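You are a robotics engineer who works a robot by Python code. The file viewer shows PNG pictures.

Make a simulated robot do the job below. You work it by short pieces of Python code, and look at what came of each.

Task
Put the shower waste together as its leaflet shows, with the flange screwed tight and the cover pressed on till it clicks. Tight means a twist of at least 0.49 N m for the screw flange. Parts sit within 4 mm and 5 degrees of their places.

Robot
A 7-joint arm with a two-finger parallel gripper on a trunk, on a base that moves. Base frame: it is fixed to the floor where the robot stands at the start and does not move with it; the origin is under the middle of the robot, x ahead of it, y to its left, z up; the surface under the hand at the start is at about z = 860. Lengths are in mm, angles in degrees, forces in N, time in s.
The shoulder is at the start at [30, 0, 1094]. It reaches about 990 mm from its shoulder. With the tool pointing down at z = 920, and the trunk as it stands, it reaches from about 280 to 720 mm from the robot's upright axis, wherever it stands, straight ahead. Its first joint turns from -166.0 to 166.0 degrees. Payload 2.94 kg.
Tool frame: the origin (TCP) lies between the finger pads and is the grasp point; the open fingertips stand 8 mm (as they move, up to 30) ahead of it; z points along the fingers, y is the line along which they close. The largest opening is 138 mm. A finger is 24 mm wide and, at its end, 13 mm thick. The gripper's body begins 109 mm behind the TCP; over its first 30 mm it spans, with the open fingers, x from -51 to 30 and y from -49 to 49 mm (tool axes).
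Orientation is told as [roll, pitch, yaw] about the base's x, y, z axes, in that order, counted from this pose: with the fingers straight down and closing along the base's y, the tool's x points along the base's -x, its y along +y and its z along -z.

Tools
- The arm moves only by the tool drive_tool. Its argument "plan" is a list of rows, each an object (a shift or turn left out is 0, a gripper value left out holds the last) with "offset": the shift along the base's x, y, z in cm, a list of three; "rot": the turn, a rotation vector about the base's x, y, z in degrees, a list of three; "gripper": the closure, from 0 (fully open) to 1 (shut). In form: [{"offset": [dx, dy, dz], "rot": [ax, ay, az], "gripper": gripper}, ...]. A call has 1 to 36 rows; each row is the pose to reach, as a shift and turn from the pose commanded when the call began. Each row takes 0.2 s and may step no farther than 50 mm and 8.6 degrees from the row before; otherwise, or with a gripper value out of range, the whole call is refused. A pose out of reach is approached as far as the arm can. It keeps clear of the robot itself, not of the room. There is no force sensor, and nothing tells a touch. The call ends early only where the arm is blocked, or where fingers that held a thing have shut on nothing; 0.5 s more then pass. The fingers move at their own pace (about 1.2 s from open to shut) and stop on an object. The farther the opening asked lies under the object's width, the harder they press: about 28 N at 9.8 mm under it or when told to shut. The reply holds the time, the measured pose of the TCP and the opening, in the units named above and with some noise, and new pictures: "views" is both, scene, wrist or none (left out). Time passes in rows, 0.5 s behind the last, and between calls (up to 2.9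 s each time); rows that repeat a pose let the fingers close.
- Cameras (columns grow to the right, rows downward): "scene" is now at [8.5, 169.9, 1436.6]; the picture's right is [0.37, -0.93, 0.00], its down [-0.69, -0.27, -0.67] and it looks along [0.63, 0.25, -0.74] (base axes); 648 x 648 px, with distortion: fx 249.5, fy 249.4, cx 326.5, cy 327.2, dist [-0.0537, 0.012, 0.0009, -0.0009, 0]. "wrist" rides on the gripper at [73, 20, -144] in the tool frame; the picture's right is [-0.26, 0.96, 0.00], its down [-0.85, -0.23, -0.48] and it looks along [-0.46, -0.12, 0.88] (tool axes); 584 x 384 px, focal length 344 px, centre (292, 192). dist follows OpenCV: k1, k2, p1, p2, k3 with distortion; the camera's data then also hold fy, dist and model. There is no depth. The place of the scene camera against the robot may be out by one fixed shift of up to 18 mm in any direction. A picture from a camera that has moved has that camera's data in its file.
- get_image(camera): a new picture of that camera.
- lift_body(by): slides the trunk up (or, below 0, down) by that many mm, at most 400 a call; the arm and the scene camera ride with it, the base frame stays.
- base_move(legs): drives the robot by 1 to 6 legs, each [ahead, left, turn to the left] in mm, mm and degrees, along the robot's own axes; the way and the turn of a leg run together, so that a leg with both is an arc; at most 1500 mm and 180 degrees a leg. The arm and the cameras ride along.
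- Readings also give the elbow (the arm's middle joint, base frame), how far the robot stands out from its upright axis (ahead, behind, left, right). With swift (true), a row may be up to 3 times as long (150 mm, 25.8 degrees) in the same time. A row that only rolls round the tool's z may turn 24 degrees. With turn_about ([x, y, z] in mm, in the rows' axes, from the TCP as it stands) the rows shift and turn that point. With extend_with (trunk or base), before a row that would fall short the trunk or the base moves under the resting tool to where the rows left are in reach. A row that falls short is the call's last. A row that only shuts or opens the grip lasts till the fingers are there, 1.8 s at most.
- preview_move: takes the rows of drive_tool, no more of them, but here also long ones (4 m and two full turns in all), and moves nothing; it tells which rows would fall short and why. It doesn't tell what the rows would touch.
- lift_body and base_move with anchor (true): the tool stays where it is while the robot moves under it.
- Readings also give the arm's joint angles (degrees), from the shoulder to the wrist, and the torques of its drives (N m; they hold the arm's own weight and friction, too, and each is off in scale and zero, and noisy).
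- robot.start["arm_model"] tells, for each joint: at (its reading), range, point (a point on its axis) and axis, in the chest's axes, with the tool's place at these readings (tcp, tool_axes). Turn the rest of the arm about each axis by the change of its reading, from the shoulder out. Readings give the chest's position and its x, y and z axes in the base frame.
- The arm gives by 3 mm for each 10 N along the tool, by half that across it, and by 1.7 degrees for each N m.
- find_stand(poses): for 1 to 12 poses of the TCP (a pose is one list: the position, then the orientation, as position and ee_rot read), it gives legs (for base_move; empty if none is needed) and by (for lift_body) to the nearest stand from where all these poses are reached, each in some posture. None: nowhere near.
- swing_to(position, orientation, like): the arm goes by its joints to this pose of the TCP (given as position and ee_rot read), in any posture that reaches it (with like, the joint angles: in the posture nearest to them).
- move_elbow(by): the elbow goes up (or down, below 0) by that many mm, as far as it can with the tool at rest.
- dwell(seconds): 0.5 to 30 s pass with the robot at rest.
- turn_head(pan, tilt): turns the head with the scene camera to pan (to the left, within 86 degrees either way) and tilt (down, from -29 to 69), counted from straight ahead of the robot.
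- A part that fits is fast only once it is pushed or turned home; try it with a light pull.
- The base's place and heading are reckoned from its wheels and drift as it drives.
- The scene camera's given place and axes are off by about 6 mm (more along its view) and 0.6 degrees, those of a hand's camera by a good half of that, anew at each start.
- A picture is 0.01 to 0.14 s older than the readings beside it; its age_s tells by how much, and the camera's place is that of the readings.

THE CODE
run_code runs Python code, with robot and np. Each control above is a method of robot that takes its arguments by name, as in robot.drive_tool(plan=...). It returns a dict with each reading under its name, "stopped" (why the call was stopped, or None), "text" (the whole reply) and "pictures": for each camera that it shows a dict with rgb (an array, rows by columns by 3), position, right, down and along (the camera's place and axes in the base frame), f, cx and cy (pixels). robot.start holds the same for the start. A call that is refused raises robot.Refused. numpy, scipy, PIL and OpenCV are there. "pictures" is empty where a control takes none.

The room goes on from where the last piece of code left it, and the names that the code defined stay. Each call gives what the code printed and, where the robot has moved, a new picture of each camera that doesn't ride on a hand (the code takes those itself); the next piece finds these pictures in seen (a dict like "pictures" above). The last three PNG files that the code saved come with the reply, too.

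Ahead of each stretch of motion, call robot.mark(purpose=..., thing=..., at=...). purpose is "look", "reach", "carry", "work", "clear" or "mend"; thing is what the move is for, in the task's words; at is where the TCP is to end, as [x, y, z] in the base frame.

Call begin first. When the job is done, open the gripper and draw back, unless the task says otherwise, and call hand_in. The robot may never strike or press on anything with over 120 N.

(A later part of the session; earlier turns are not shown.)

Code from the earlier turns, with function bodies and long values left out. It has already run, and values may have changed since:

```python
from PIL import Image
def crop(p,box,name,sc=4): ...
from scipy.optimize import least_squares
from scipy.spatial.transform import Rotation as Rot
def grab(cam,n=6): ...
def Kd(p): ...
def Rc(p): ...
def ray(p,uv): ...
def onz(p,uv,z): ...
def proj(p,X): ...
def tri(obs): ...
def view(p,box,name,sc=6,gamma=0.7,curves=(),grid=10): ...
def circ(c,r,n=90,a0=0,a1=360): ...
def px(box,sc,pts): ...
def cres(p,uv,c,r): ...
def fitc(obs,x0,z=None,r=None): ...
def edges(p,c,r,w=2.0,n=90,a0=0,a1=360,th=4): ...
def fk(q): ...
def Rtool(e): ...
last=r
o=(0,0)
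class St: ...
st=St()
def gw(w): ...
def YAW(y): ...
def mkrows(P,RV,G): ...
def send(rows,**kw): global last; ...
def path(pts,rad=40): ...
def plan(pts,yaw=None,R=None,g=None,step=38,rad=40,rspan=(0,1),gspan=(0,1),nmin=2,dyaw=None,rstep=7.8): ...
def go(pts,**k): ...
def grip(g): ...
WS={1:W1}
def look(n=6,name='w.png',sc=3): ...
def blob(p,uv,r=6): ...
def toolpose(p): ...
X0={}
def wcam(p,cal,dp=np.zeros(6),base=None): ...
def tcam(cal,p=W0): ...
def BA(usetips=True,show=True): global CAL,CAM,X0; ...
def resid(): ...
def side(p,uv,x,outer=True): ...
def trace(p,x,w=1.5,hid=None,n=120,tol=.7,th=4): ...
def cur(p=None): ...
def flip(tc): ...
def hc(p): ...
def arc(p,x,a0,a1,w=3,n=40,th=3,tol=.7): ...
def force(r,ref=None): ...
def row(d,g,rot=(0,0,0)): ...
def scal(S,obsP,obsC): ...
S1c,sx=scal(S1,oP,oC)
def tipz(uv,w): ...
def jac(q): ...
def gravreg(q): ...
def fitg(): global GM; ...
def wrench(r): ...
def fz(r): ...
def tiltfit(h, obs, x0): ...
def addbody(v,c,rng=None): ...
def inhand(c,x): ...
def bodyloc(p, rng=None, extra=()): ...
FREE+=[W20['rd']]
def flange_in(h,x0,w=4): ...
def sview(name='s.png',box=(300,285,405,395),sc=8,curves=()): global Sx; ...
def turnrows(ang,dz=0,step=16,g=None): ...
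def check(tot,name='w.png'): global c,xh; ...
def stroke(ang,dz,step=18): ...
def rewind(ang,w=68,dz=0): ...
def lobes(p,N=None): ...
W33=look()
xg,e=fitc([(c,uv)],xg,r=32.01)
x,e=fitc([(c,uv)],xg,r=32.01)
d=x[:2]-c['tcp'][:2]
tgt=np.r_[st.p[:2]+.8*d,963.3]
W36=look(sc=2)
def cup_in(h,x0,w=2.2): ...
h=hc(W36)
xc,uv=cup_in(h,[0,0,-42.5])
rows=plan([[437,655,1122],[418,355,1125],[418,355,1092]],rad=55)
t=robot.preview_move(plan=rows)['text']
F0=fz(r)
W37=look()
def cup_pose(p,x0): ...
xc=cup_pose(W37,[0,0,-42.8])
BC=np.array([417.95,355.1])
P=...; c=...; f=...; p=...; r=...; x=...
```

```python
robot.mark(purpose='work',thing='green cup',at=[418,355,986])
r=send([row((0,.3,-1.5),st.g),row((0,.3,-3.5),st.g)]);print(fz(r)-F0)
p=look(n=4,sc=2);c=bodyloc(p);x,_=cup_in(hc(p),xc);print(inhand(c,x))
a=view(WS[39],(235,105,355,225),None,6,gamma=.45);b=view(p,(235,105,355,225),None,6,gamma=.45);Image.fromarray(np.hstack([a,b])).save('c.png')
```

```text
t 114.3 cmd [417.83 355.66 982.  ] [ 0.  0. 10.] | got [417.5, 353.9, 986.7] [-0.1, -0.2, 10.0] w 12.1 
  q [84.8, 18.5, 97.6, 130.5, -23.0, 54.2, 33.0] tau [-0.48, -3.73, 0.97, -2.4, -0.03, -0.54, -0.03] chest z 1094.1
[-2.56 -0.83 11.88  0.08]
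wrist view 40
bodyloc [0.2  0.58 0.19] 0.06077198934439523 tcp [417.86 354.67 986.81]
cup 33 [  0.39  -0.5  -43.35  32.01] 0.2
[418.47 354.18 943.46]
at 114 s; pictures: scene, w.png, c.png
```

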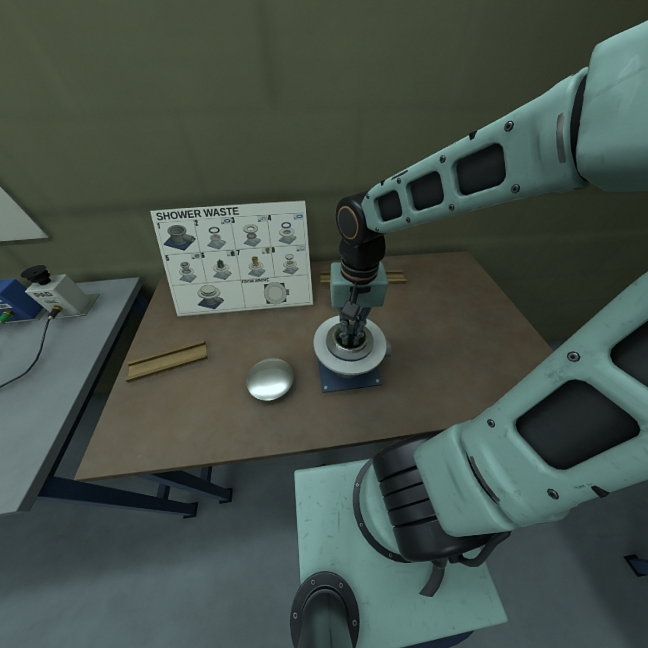

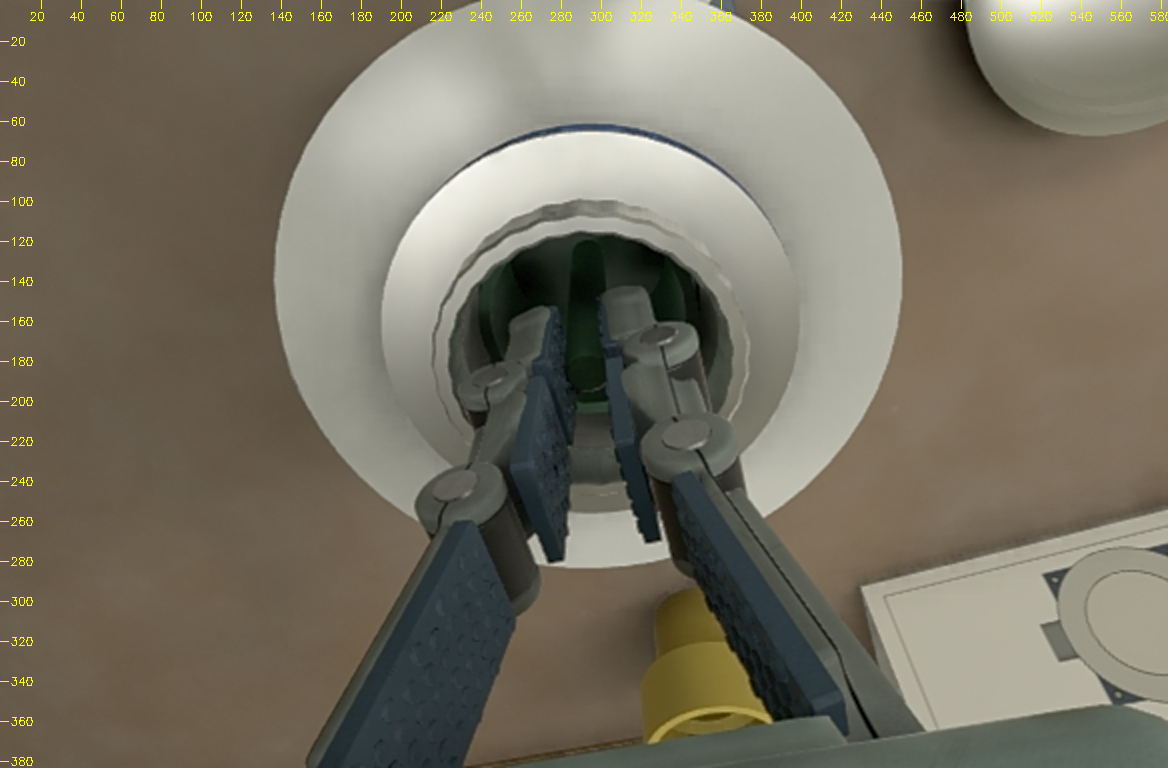

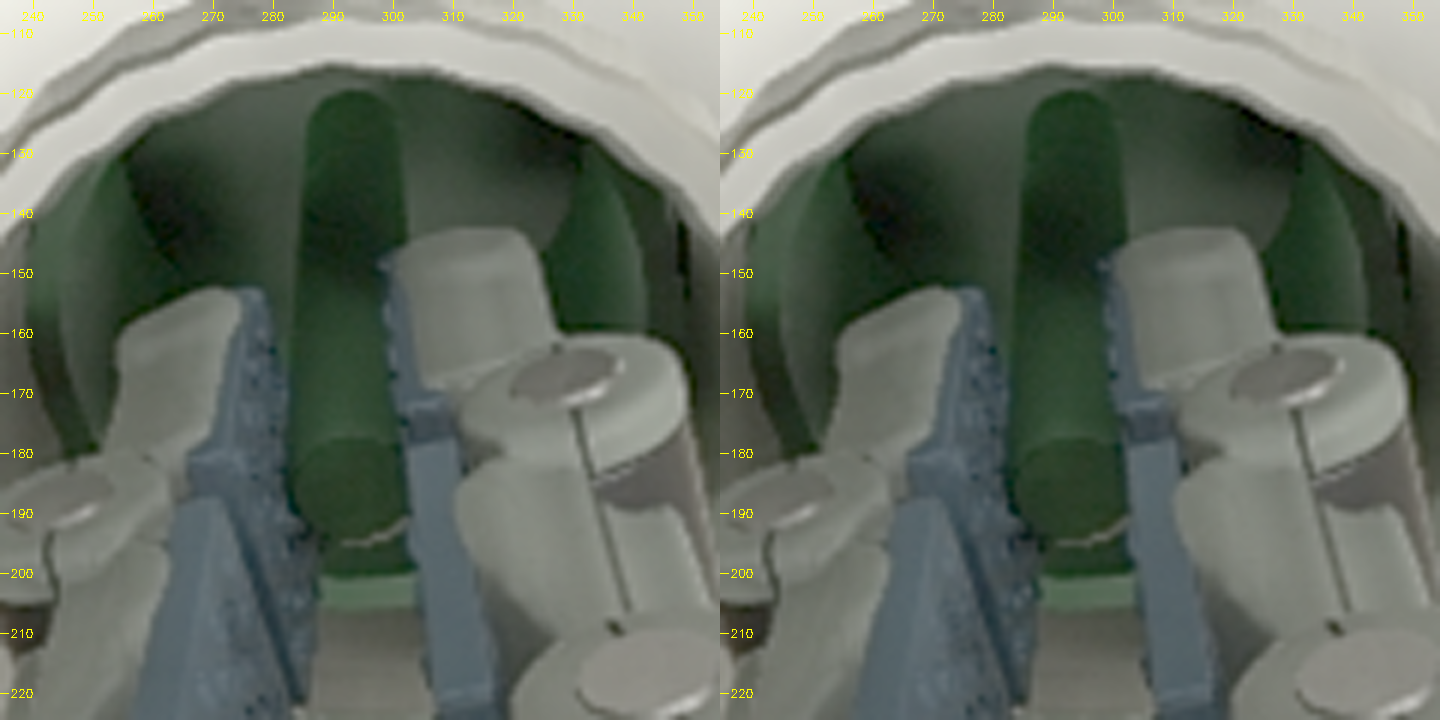

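```python
robot.mark(purpose='clear',thing='green cup',at=[418,355,1037])
g0=st.g
r=send([row((0,0,4.3),g0),row((0,0,4.3),gw(20)),row((0,0,10),gw(20)),row((0,0,22),gw(20)),row((0,0,36),gw(20)),row((0,0,48),gw(30)),row((0,0,55),gw(48))])
FREE.append(r);W41=look(sc=2);c=bodyloc(W41)
x=np.array([418,355,944,32.01]);uv=edges(c,x,28.5,w=2,n=60,a0=-90,a1=110,th=2);print('cup inner',fitc([(c,uv)],x,z=944))
view(c,(220,65,370,215),'b.png',6,gamma=.5,curves=[proj(c,circ(x,32.01)),proj(c,circ([418,355,977.3],5.9,30))])
c33=cur(W33);Y=X0['yel'];uv=trace(c33,Y,w=1.5);print('yel',fitc([(c33,uv)],Y,z=Y[2]))
sh={33:px(o,3,[(195,782),(300,835),(330,885)]),13:px(o,3,[(1020,959),(916,1035),(1110,1010)]),2:px((150,180),7,[(1110,137),(930,225),(1290,225)])}
bt={33:px(o,3,[(285,721),(358,785),(335,738)]),13:px(o,3,[(1005,879),(940,935),(1068,925)])}
cm={33:c33,13:CAM[13],2:CAM[2]}
print('shoulder',least_squares(lambda z:np.concatenate([cres(cm[v],uv,np.r_[Y[:2],z],33.16) for v,uv in sh.items()]),[900.]).x)
print('bottom',least_squares(lambda z:np.concatenate([cres(cm[v],uv,np.r_[Y[:2],z[0]],z[1]) for v,uv in bt.items()]),[861.,22]).x)
im=view(c33,(205,320,275,384),None,12,gamma=1,grid=0);Image.fromarray(im[::-1,::-1]).save('c.png')
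```

```text
t 116.4 cmd [ 417.83  355.66 1037.  ] [ 0.  0. 10.] | got [418.3, 355.8, 1036.5] [0.1, -0.2, 10.0] w 47.8 
  q [94.4, 21.9, 110.9, 125.9, -22.9, 63.9, 34.2] tau [-1.02, -3.5, 2.93, -5.29, 0.12, 0.09, 0.0] chest z 1094.1
wrist view 41
bodyloc [-0.41  0.49 -0.33] 0.058320240664308756 tcp [ 417.7   355.33 1036.34]
cup inner (array([418.15, 354.56, 944.  ,  28.6 ]), np.float64(0.11859329205751434))
yel (array([636.19, 393.89, 938.98,  33.07]), np.float64(0.09912585802626267))
shoulder [905.57]
bottom [860.04  22.68]
at 116 s; pictures: scene, w.png, b.png, c.png
```

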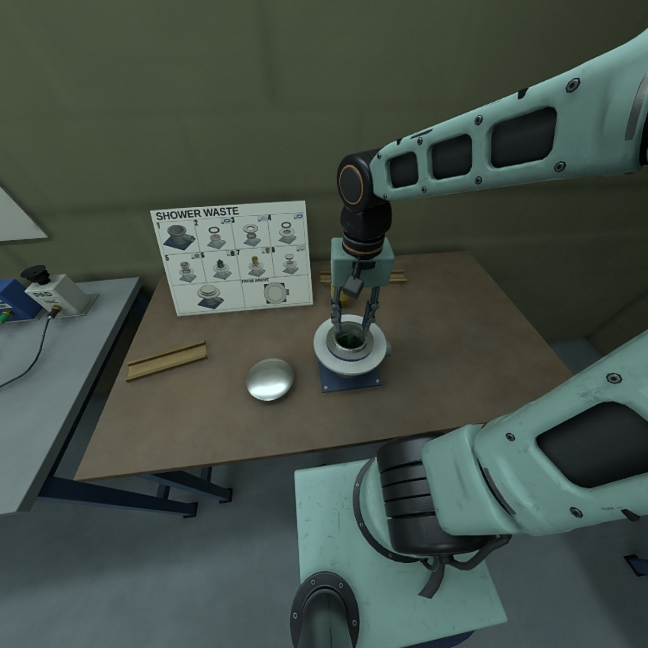

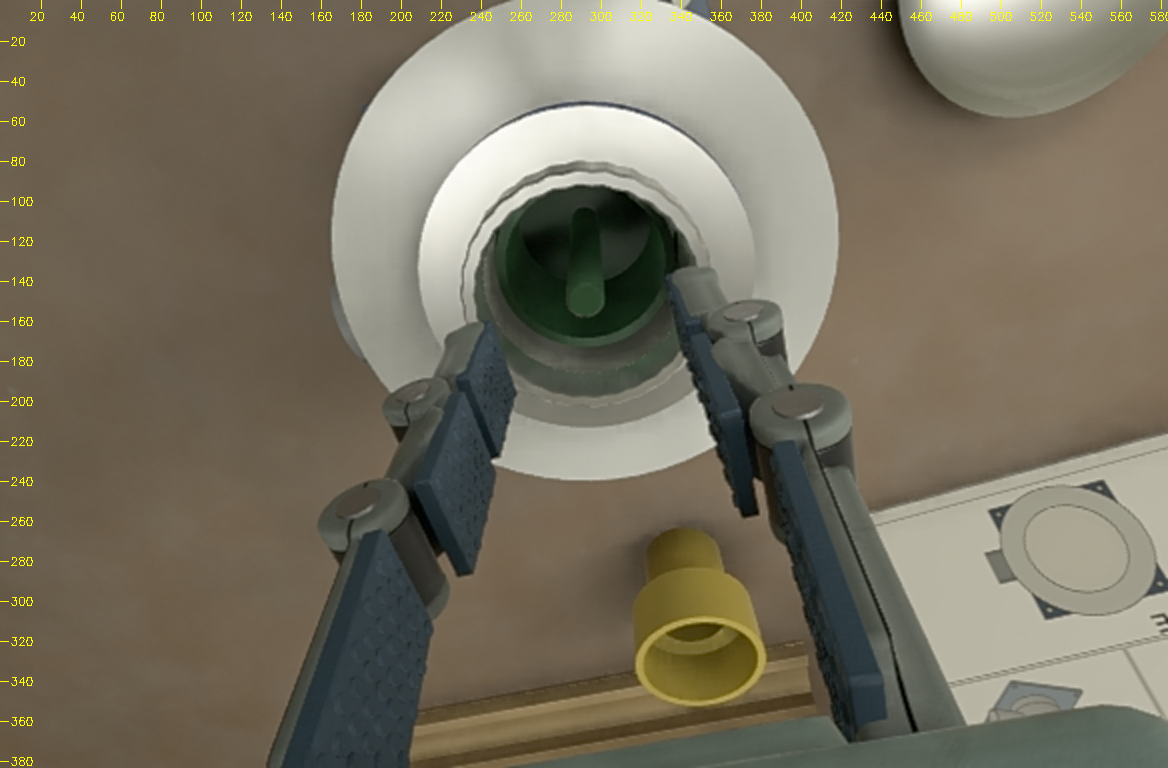

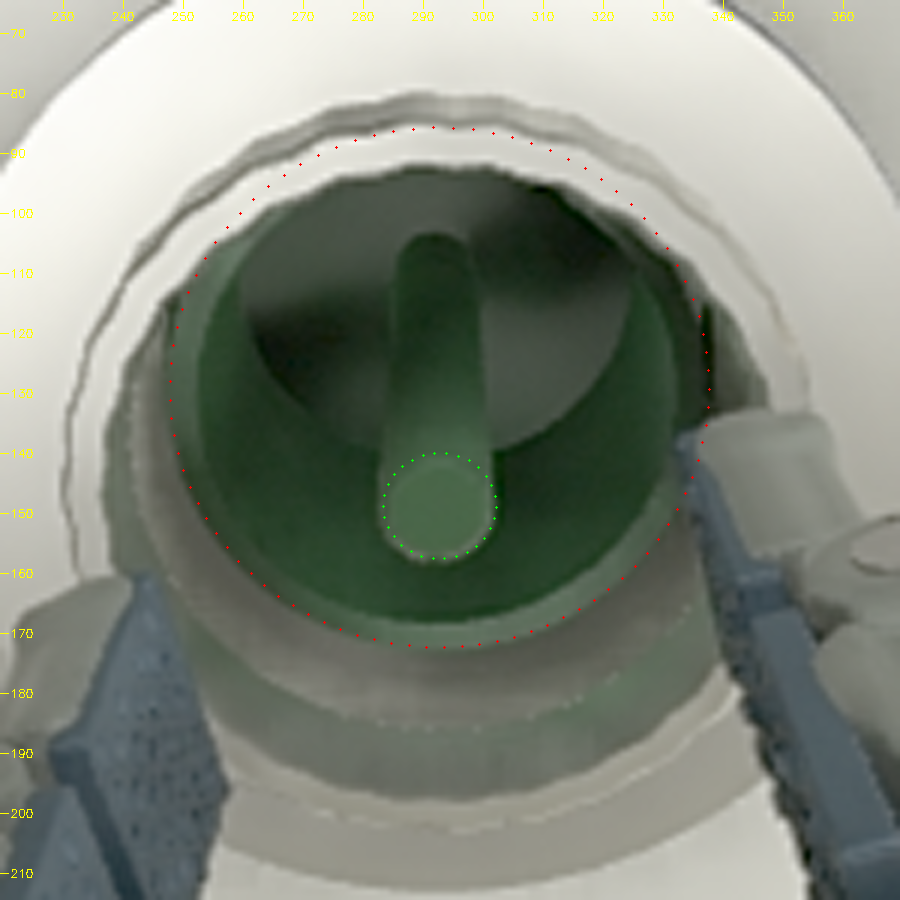

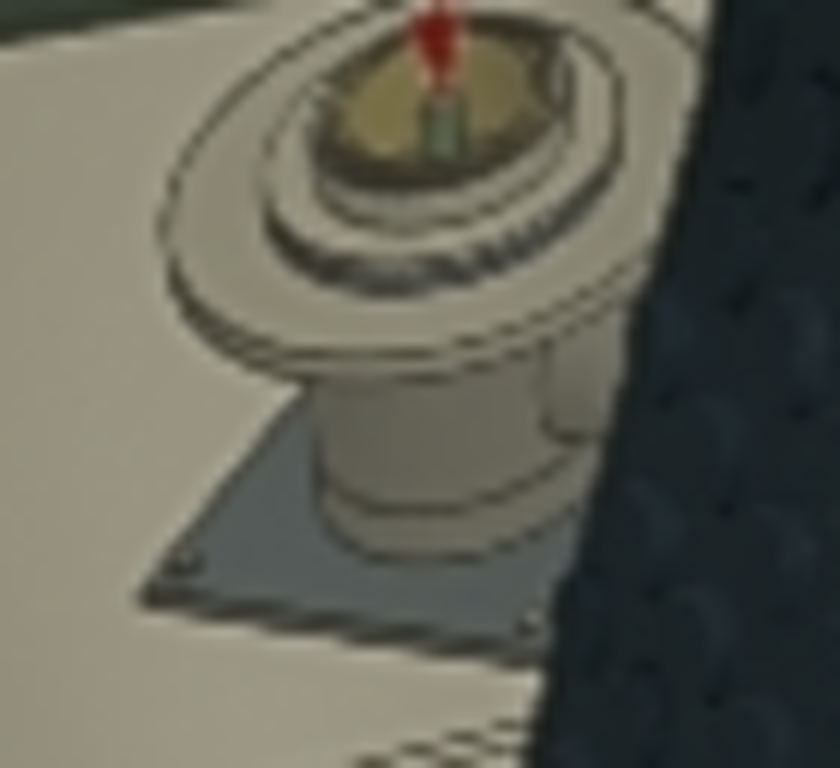

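```python
robot.mark(purpose='reach',thing='yellow dip tube',at=[636,394,962])
rows=plan([[628,392.5,1035],[636,393.9,985]],g=gw(80),gspan=(0,.4),rad=45)
t=robot.preview_move(plan=rows)['text'];print(len(rows),t);assert 'every row' in t
r=send(rows);FREE.append(r);W42=look();c=cur()
uv=trace(c,X0['yel'],w=2.2);x,e=fitc([(c,uv)],X0['yel'],r=33.12);print(len(uv),x,e,c['tcp'])
```

```text
10 every row is in reach
t 118.9 cmd [636.  393.9 985. ] [ 0.  0. 10.] | got [637.5, 393.7, 984.6] [0.0, -0.3, 9.9] w 79.6 
  q [38.0, 44.2, 59.8, 86.7, -39.5, 71.8, 33.0] tau [-0.33, -20.21, 5.63, -4.56, 0.0, 0.04, -0.02] chest z 1093.8
wrist view 42
114 [636.61 393.41 938.34  33.12] 0.10483167910602492 [637.19 393.51 985.54]
at 119 s; pictures: scene, w.png
```

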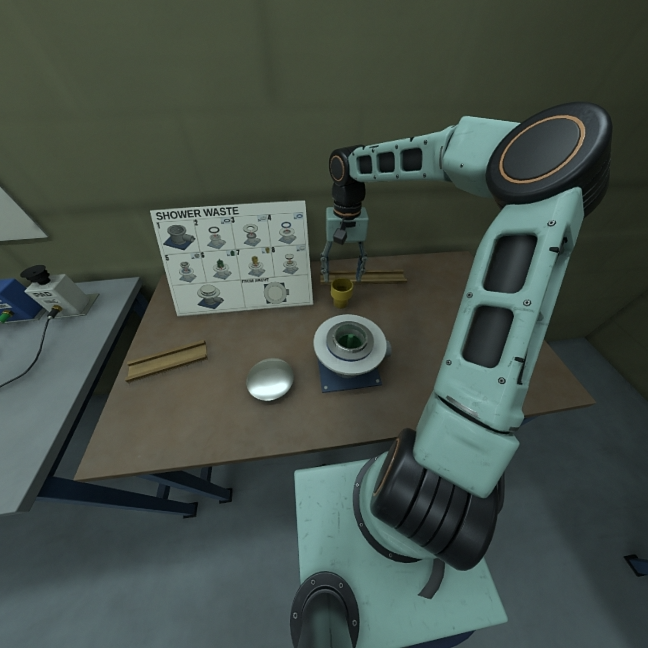

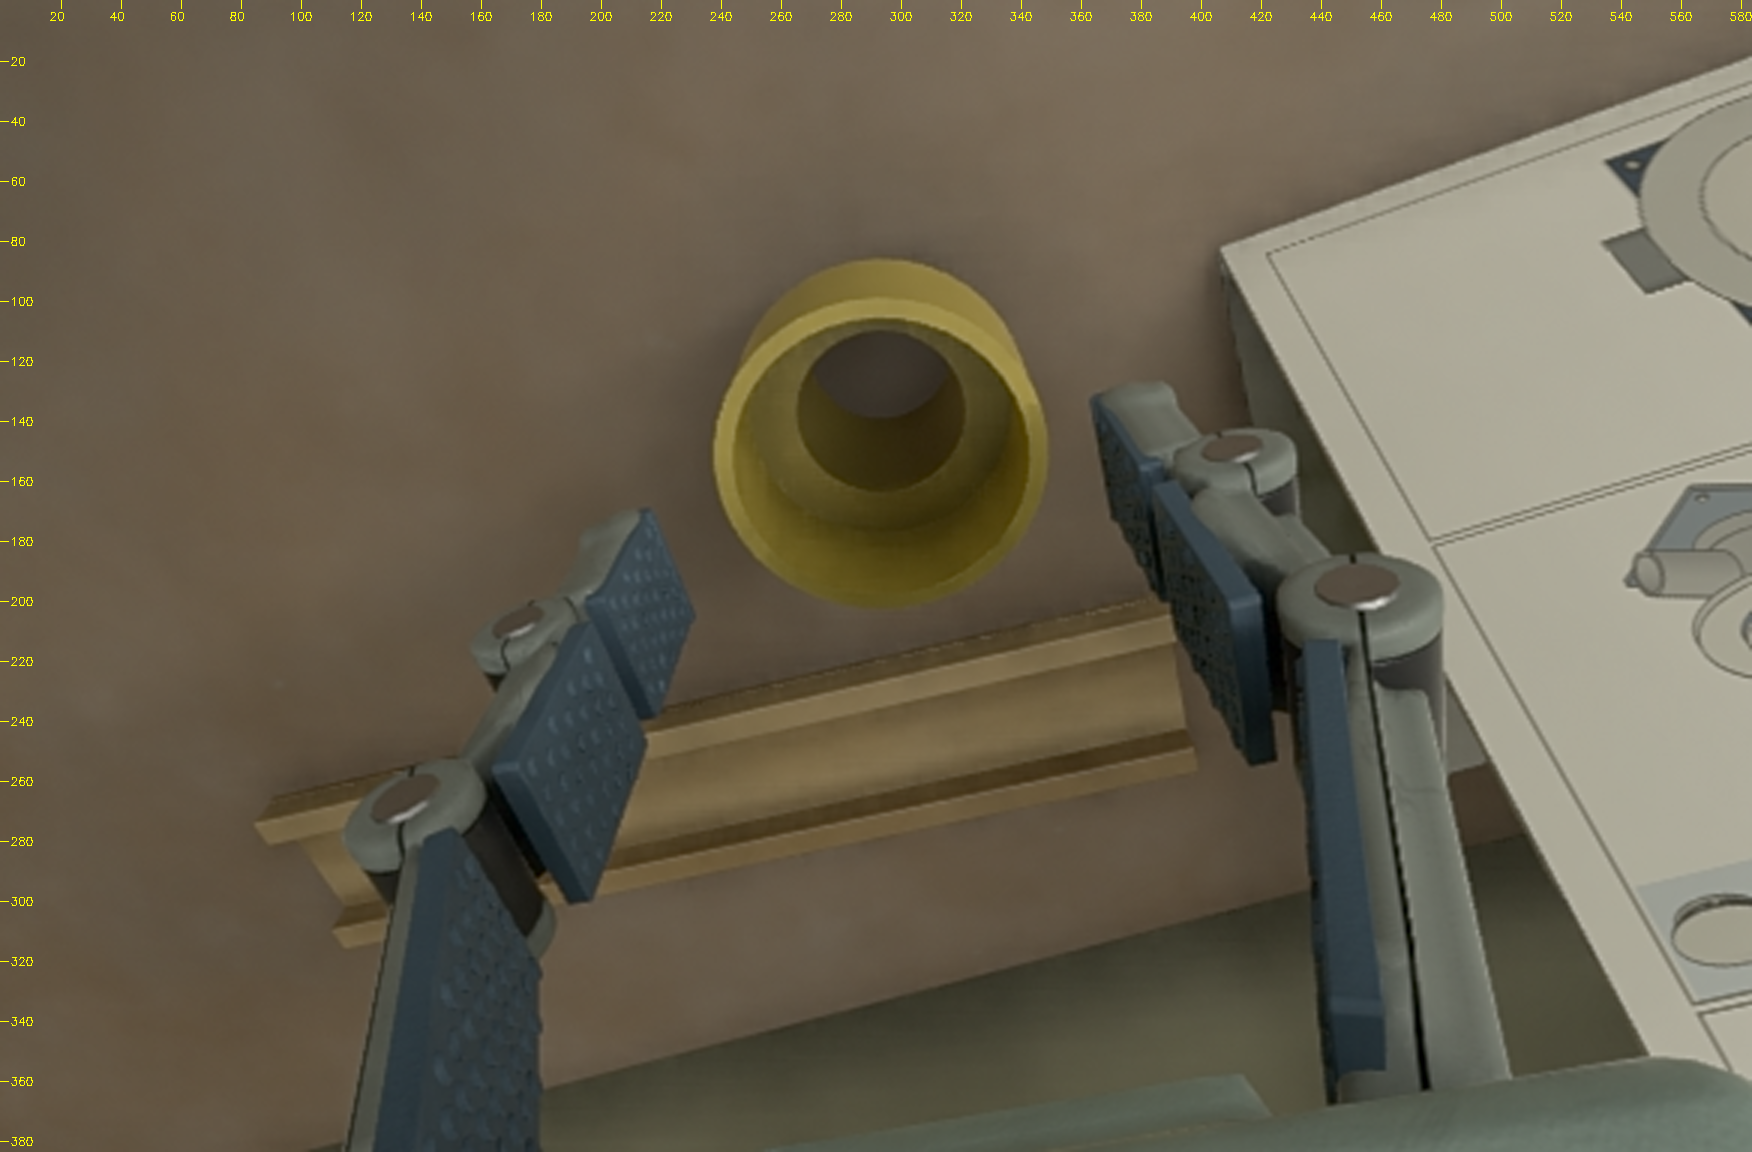

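```python
fitg()
tgt=st.p+[-.4,-.1,-24.0];rows=plan([tgt],step=12);d=tgt-st.p;rows+=[row(d,gw(59))]
r=send(rows);print(fz(r));W43=look(sc=2)
def yel_pose(p,x0,tilt=True):
    h=hc(p);uv=trace(h,np.r_[x0[:3],33.12],w=2.5);x,e=fitc([(h,uv)],np.r_[x0[:3],33],r=33.12);print('tube',len(uv),x,round(e,2))
    if not tilt:return x
    uvb=arc(h,x+[0,0,-33.4,0],130,200,w=3);xt,e=tiltfit(h,[(uv,33.12,0),(uvb,33.12,-33.4)],x);print('  pose',xt,round(e,2));return xt
xy_=yel_pose(W43,[0,0,-23])
```

```text
[  8.92 -41.14  68.46  81.97  -0.29  -0.61   0.11   3.49   0.04   0.03   0.01] [0.35 0.49 0.5  0.34 0.08 0.1  0.04]
t 120.5 cmd [635.6 393.8 961. ] [ 0.  0. 10.] | got [636.7, 393.2, 959.2] [0.0, -0.2, 9.9] w 65.6 
  q [37.6, 45.4, 58.2, 88.6, -40.6, 68.8, 33.8] tau [0.07, -20.4, 5.84, -4.19, 0.03, 0.01, -0.05] chest z 1093.8
[-0.63  0.75  0.61  0.05]
wrist view 43
tube 111 [  0.34  -0.19 -22.33  33.12] 0.13
  pose [  0.2   -0.16 -21.97   0.19   0.45] 0.09
at 121 s; pictures: scene, w.png
```

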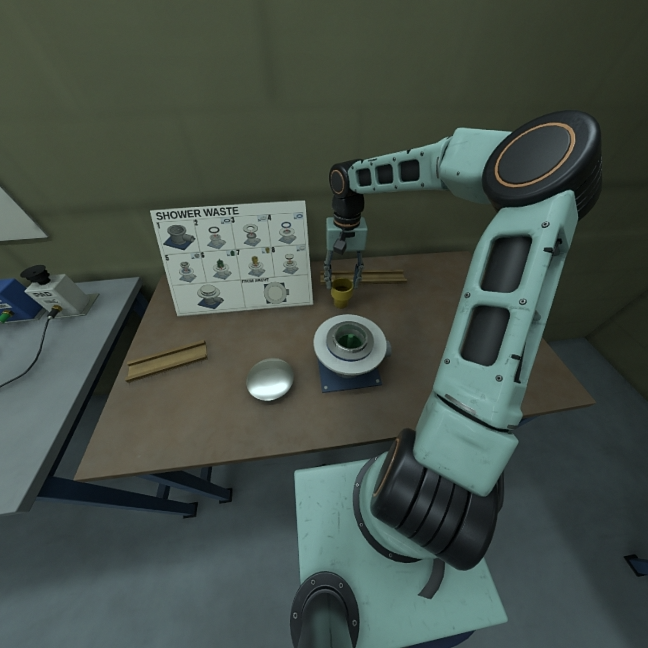

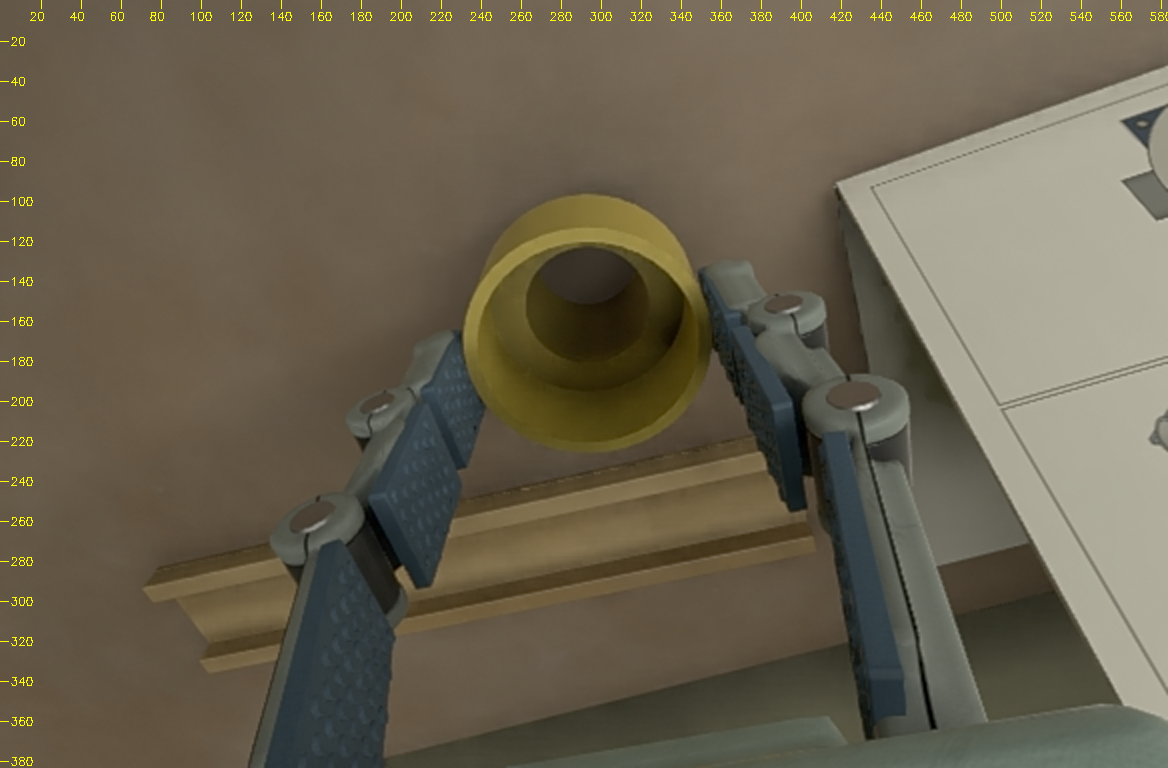

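```python
robot.mark(purpose='carry',thing='yellow dip tube',at=[418,355,1009])
rows=plan([[628,392.5,1118],[417.8,355.5,1120],[417.8,355.5,1092]],rad=50)
t=robot.preview_move(plan=rows)['text'];print(len(rows),t);assert 'every row' in t
r=send(rows);F0=fz(r);print(F0);p=look(n=4,sc=2,name='a.png');xy_=yel_pose(p,xy_);c=bodyloc(p);P=inhand(c,xy_);print(P)
assert np.linalg.norm(P[:2]-BC)<3 and np.abs(xy_[3:]).max()<1.5
xy=st.p[:2]+.6*(BC-P[:2])
r=go([np.r_[xy,1080],np.r_[xy,1038]],step=14,rad=4);print(fz(r)-F0)
p=look(n=4,sc=2);xy_=yel_pose(p,xy_);c=bodyloc(p);P=inhand(c,xy_);print(P)
```

```text
13 every row is in reach
t 123.7 cmd [ 417.8  355.5 1092. ] [ 0.  0. 10.] | got [419.0, 353.5, 1093.0] [-0.1, -0.1, 9.9] w 65.6 
  q [103.0, 21.6, 120.9, 119.2, -19.4, 73.2, 31.3] tau [-0.54, -1.77, 2.32, -5.46, -0.02, -0.07, -0.03] chest z 1094.0
[-0.92  0.55  1.16  0.06]
wrist view 44
tube 110 [  0.34  -0.2  -22.46  33.12] 0.13
  pose [  0.12  -0.15 -21.9    0.23   0.6 ] 0.12
bodyloc [-0.69  0.58  0.09] 0.055087030812622936 tcp [ 417.62  353.85 1093.38]
[ 417.78  353.69 1071.48]
t 125.5 cmd [ 417.9   356.35 1038.  ] [ 0.  0. 10.] | got [417.2, 355.9, 1037.3] [-0.1, -0.1, 10.0] w 65.6 
  q [99.4, 17.5, 113.2, 125.7, -18.3, 62.6, 29.2] tau [0.06, -1.31, 2.46, -4.99, 0.0, -0.04, 0.04] chest z 1094.2
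[ 0.54 -0.34 -0.65  0.01]
wrist view 45
tube 104 [  0.37  -0.21 -22.6   33.12] 0.09
  pose [  0.14  -0.14 -22.     0.14   0.7 ] 0.12
bodyloc [-0.03 -0.45 -0.14] 0.04803449477704147 tcp [ 417.78  355.68 1037.76]
[ 417.96  355.52 1015.76]
at 126 s; pictures: scene, a.png, w.png
```

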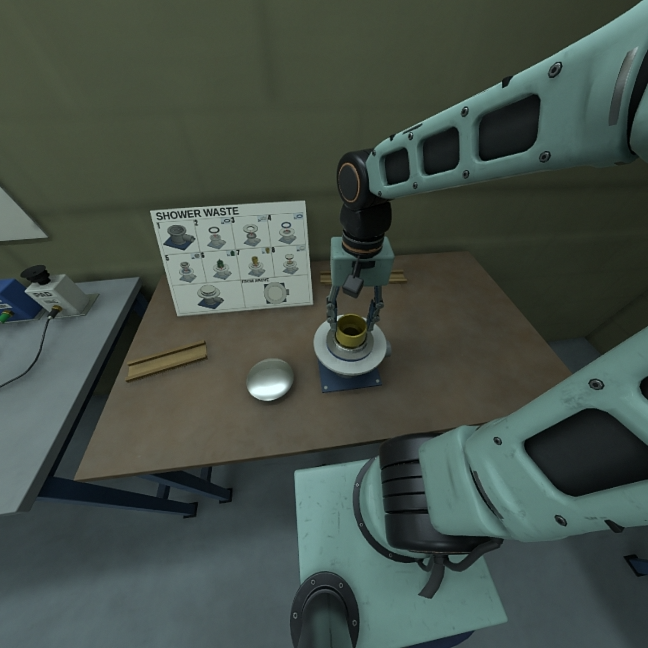

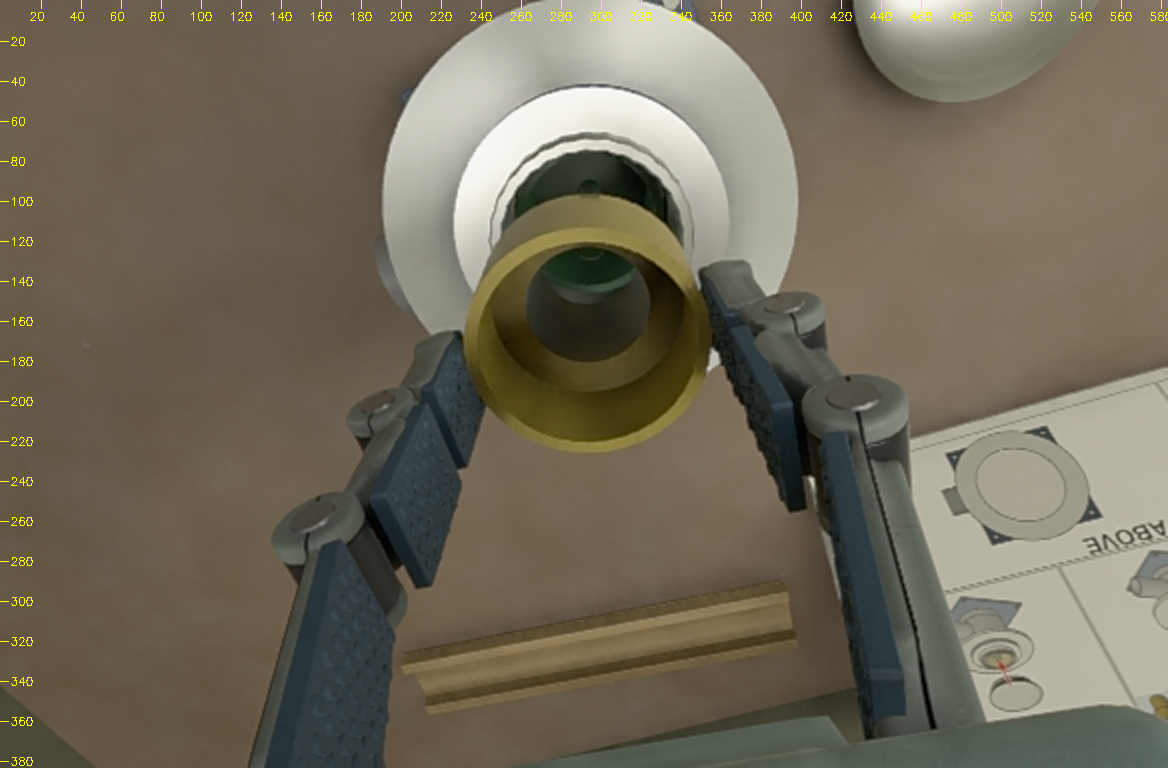

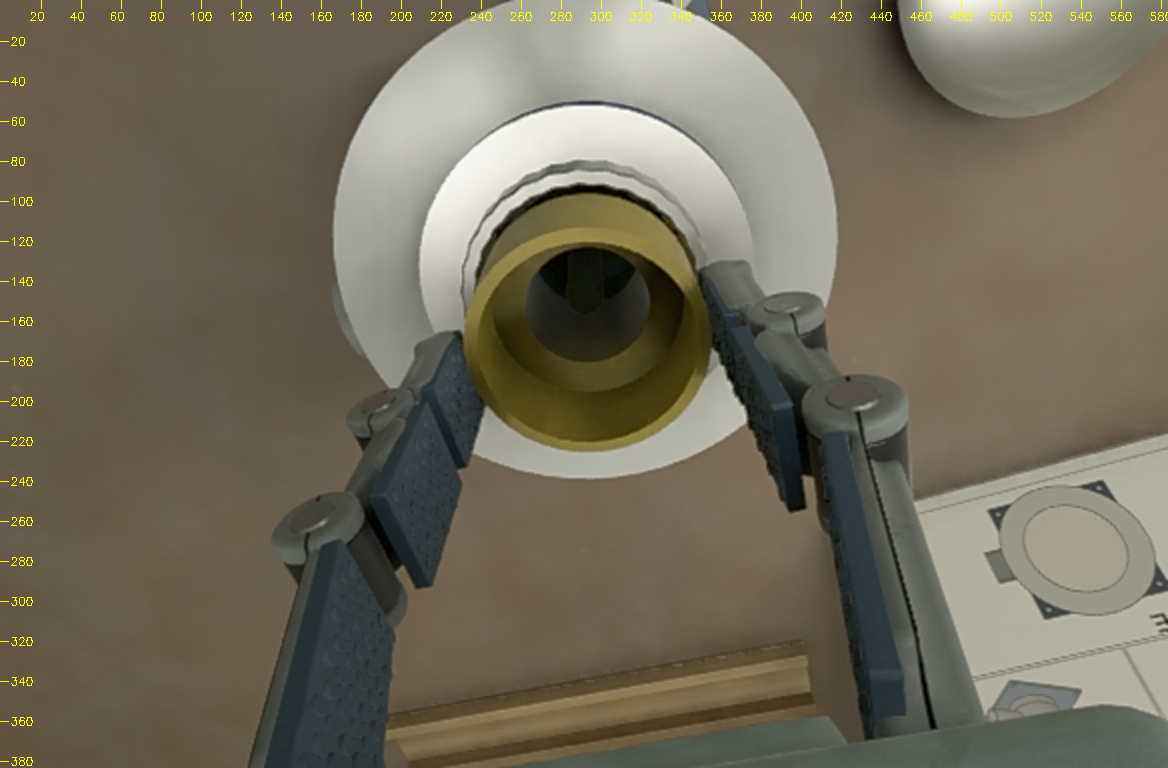

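```python
F0=fz(last)
r=go([[418.1,356.1,1016]],step=7);f=fz(r)-F0;print(f)
if abs(f[2])<4:
    r=go([[418.1,356.1,1009]],step=5);f=fz(r)-F0;print(f)
p=look(n=4,sc=2);x=yel_pose(p,xy_,False);c=bodyloc(p);P=inhand(c,x);print(P);sview();
```

```text
t 127.2 cmd [ 418.1  356.1 1016. ] [ 0.  0. 10.] | got [417.6, 356.1, 1014.7] [-0.1, -0.1, 10.0] w 65.6 
  q [96.2, 15.2, 108.1, 127.8, -17.1, 58.2, 27.6] tau [0.2, -2.0, 2.34, -5.0, -0.05, -0.05, 0.04] chest z 1094.2
[-0.13  0.04 -0.71 -0.02]
t 128.1 cmd [ 418.1  356.1 1009. ] [ 0.  0. 10.] | got [420.3, 354.1, 1009.8] [0.0, -0.1, 10.0] w 65.6 
  q [95.1, 14.6, 106.4, 128.4, -16.8, 56.9, 26.9] tau [-0.62, -1.92, 2.03, -4.83, 0.07, -0.09, 0.03] chest z 1094.2
[-0.09 -0.25 -0.06 -0.01]
wrist view 46
tube 106 [  0.24  -0.18 -22.34  33.12] 0.1
bodyloc [-1.01 -0.04  0.01] 0.06102252172366339 tcp [ 418.62  354.92 1009.77]
[418.91 354.77 987.43]
at 128 s; pictures: scene, w.png, s.png
```

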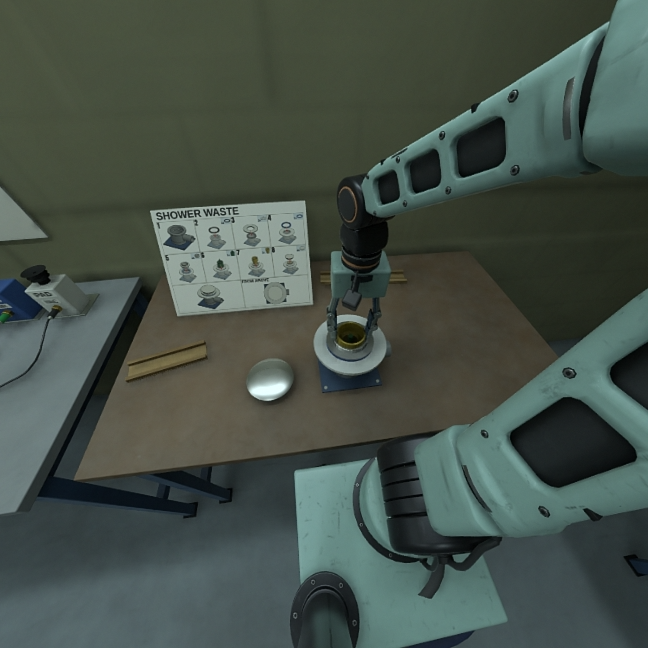

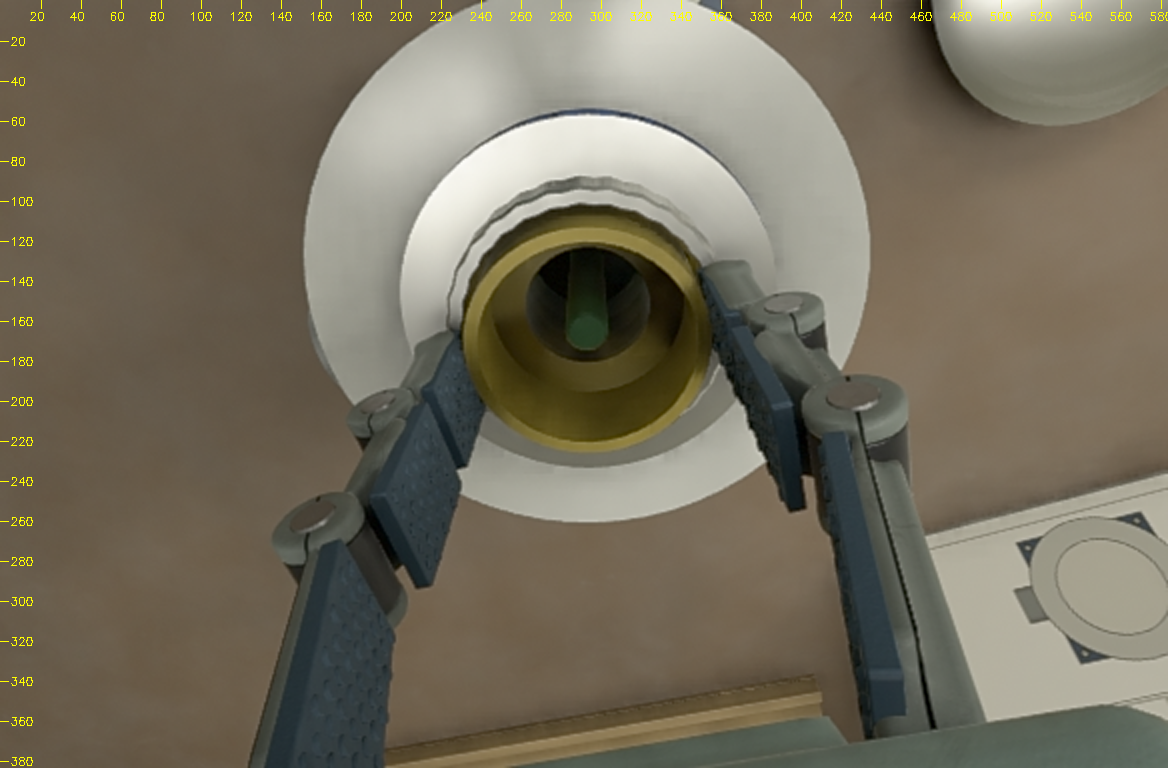

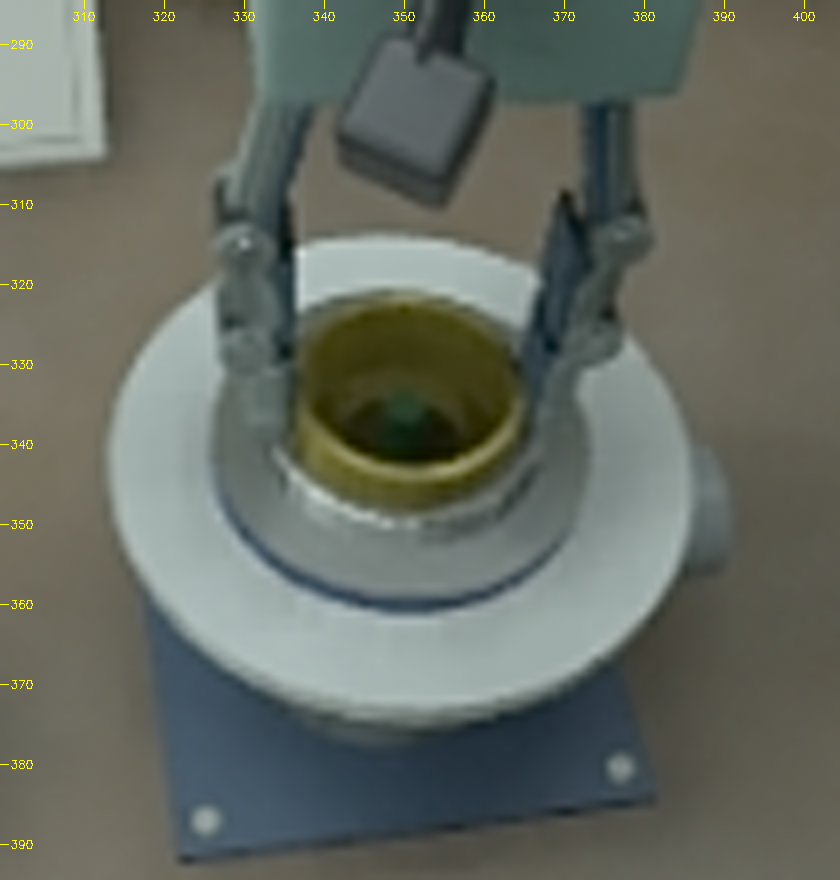

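```python
robot.mark(purpose='clear',thing='yellow dip tube',at=[418,355,1035])
g0=st.g
r=send([row((-.4,0,-1.2),g0),row((-.4,0,-1.2),gw(65)),row((-.4,0,-1.2),gw(74)),row((-.4,0,6),gw(76)),row((-.4,0,19),gw(80)),row((-.4,0,26),gw(88))])
FREE.append(r);W47=look(sc=2);c=bodyloc(W47)
x=np.array([418,355,977.4,33.12]);uv=edges(c,x,29.4,w=2,n=90,th=3);print(len(uv),fitc([(c,uv)],x,z=977.4))
h=hc(W43);xx=np.array([.34,-.19,-22.33,29.4]);RI=fitc([(h,trace(h,xx,w=2))],xx,z=-22.33)[0][3];print('inner r',RI,fitc([(c,trace(c,np.r_[x[:3],RI],w=2))],x,r=RI))
view(c,(220,65,370,215),'b.png',6,gamma=.7,curves=[proj(c,circ(x,33.12)),proj(c,circ([418,355,977.3],5.9,30))]);sview();
```

```text
t 129.8 cmd [ 417.7  356.1 1035. ] [ 0.  0. 10.] | got [417.6, 356.1, 1034.2] [0.0, -0.1, 10.0] w 88.1 
  q [98.7, 17.7, 112.5, 126.0, -18.6, 62.2, 29.5] tau [-0.22, -1.88, 2.2, -5.15, 0.1, 0.15, -0.05] chest z 1094.2
wrist view 47
bodyloc [ 0.85 -0.86  0.2 ] 0.057964461017911806 tcp [ 417.82  355.61 1035.09]
81 (array([419.08, 354.37, 977.4 ,  29.52]), np.float64(0.07188158818771341))
inner r 29.48713974900755 (array([418.93, 354.38, 977.79,  29.49]), np.float64(0.0874249333181725))
at 130 s; pictures: scene, w.png, b.png, s.png
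```

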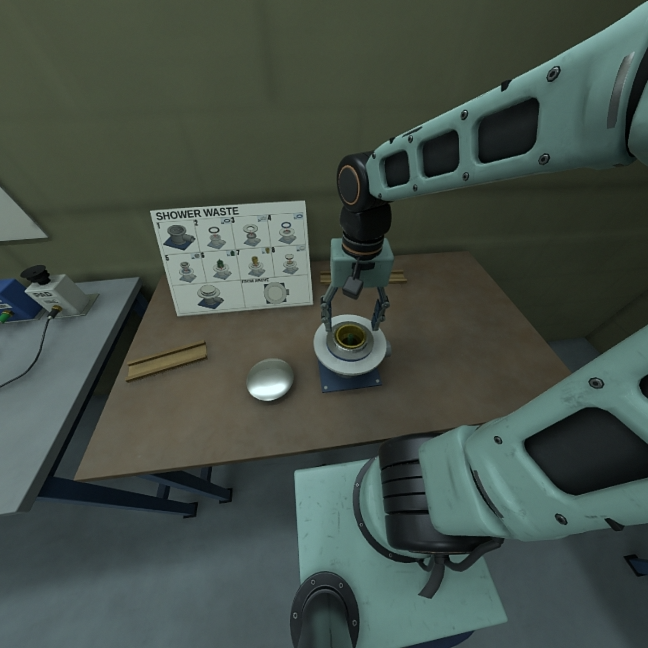

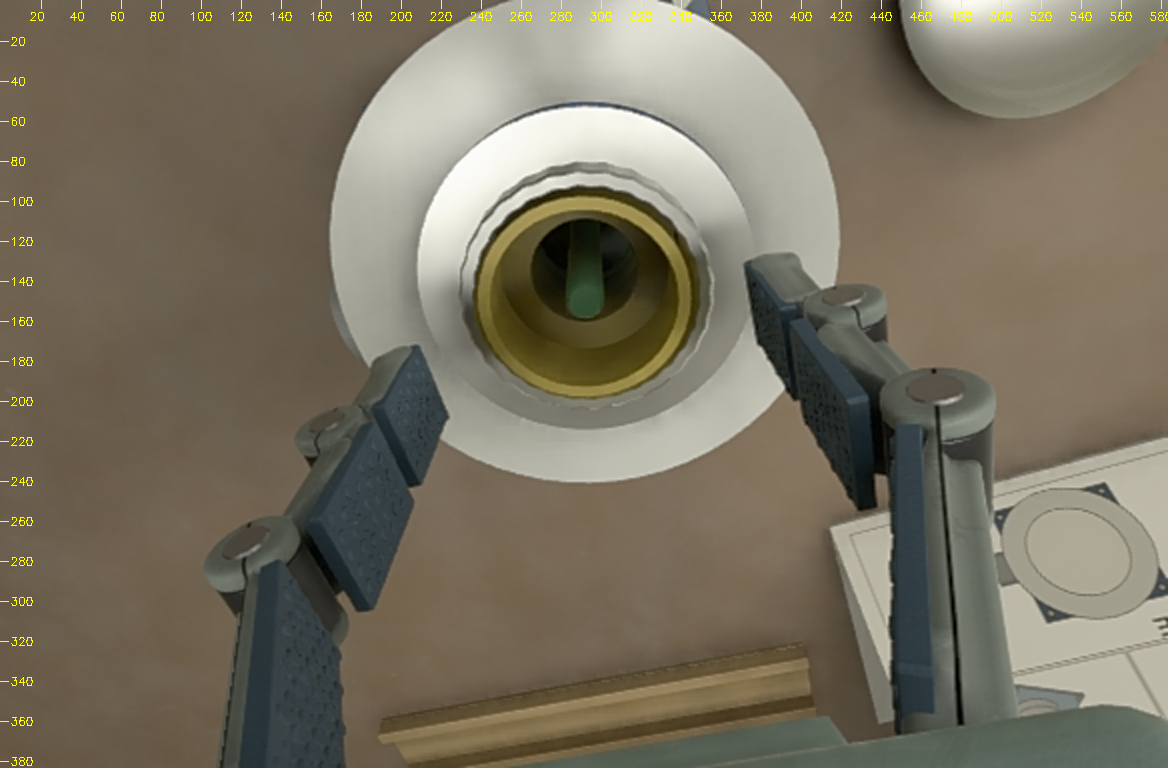

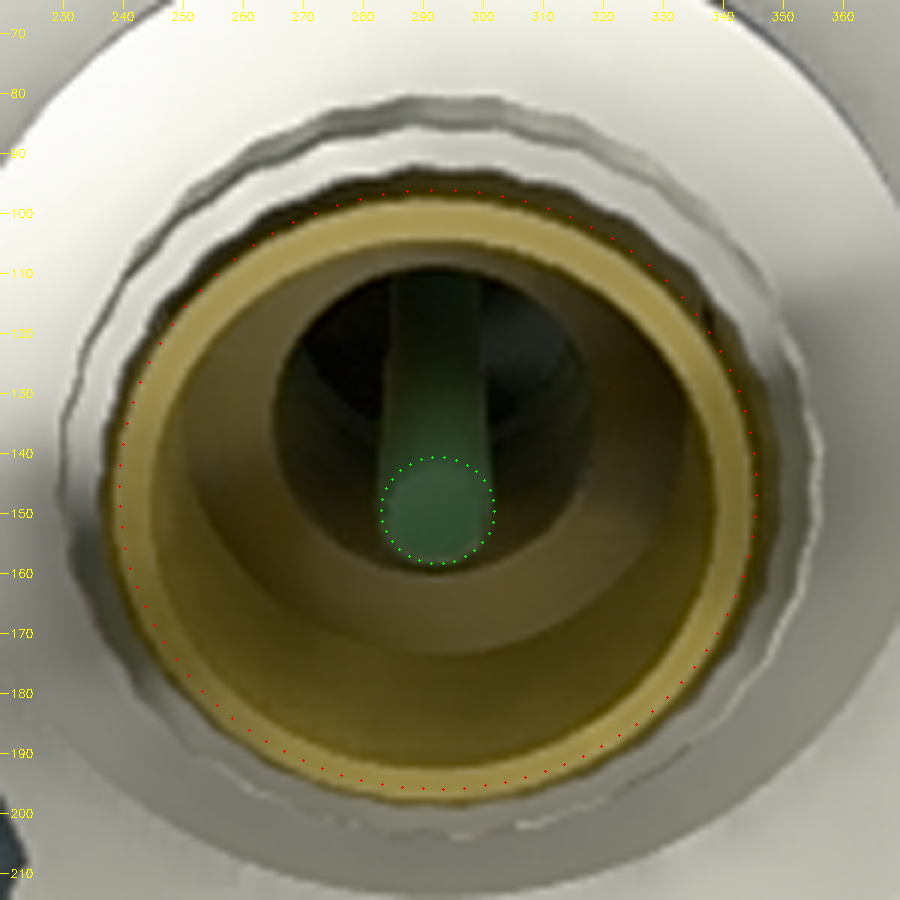

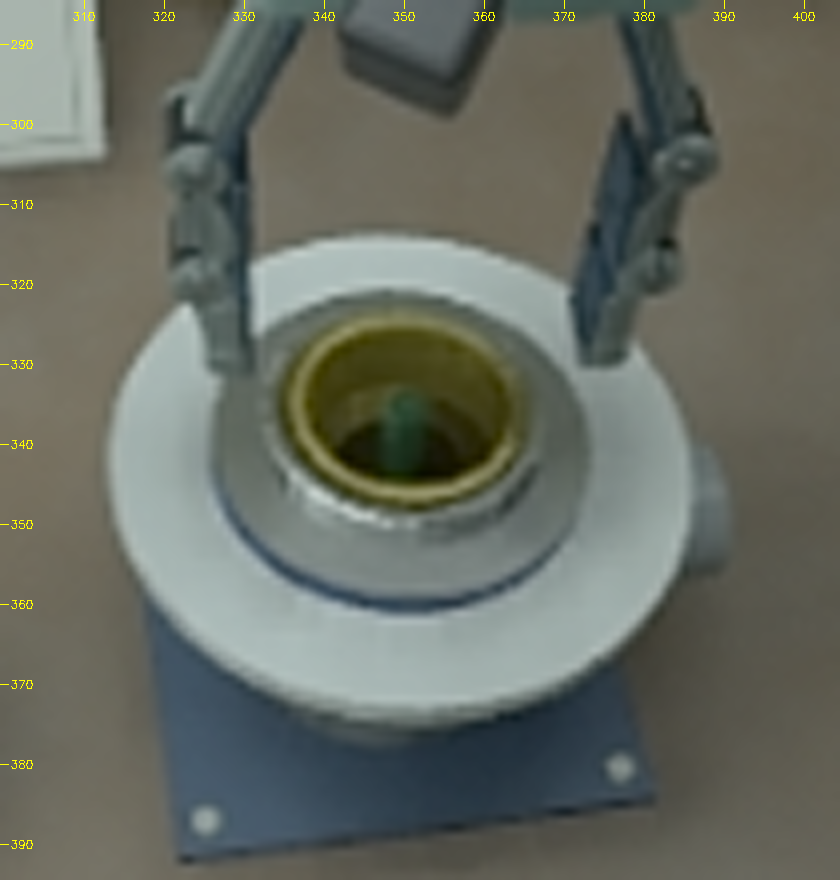

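```python
xv=np.array([334.8,536.5,881,57.7]);vs=[1,8,19,22,23,24,25,35,36,47]
cv={v:(CAM[v] if v in CAM else (bodyloc(WS[v]) if v in(19,22,23,24,25,47) else cur(WS[v]))) for v in vs}
for it in range(2):
    ob=[(cv[v],trace(cv[v],xv,w=4-2*it,hid='o',th=5)) for v in vs];ob=[q for q in ob if len(q[1])>8]
    xv,e=fitc(ob,xv);print(xv,e,[len(q[1]) for q in ob])
ims=[]
for v,box in ((23,(60,180,210,300)),(24,(434,60,584,215)),(25,(0,0,150,155))):
    im=view(cv[v],box,None,4,gamma=.6,curves=[proj(cv[v],circ(xv,xv[3])),proj(cv[v],circ([*xv[:2],861],43))],grid=20);ims.append(np.pad(im,((0,620-im.shape[0]),(0,0),(0,0))))
Image.fromarray(np.hstack(ims)).save('a.png')
im=view(WS[35],(395,210,510,305),None,10,gamma=1,grid=0);Image.fromarray(im[::-1,::-1]).save('b.png')
view(S1c,(235,345,310,415),'c.png',10,curves=[proj(S1c,circ(xv,xv[3]))]);
```

```text
bodyloc [-0.32 -0.5   0.25] 0.051724010311199456 tcp [ 418.15  355.02 1020.47]
bodyloc [ 0.69 -0.92  0.31] 0.09328004575519822 tcp [ 418.61  354.76 1038.34]
bodyloc [ 0.74 -0.75 -0.03] 0.055701763933143 tcp [ 418.25  354.97 1005.65]
bodyloc [-0.04 -0.05  0.26] 0.058898579459293034 tcp [ 417.56  354.89 1004.16]
bodyloc [ 0.69 -0.6  -0.07] 0.05887071985486641 tcp [ 418.3   355.28 1002.72]
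bodyloc [ 0.85 -0.86  0.2 ] 0.057964461017911806 tcp [ 417.82  355.61 1035.09]
[336.3  537.01 880.14  56.91] 0.29224523876034136 [58, 17, 20, 21, 28, 29, 14, 19, 12, 21]
[336.33 537.   880.22  56.9 ] 0.2562759983194639 [55, 18, 20, 30, 27, 31, 13, 19, 10, 21]
at 130 s; pictures: a.png, b.png, c.png
```

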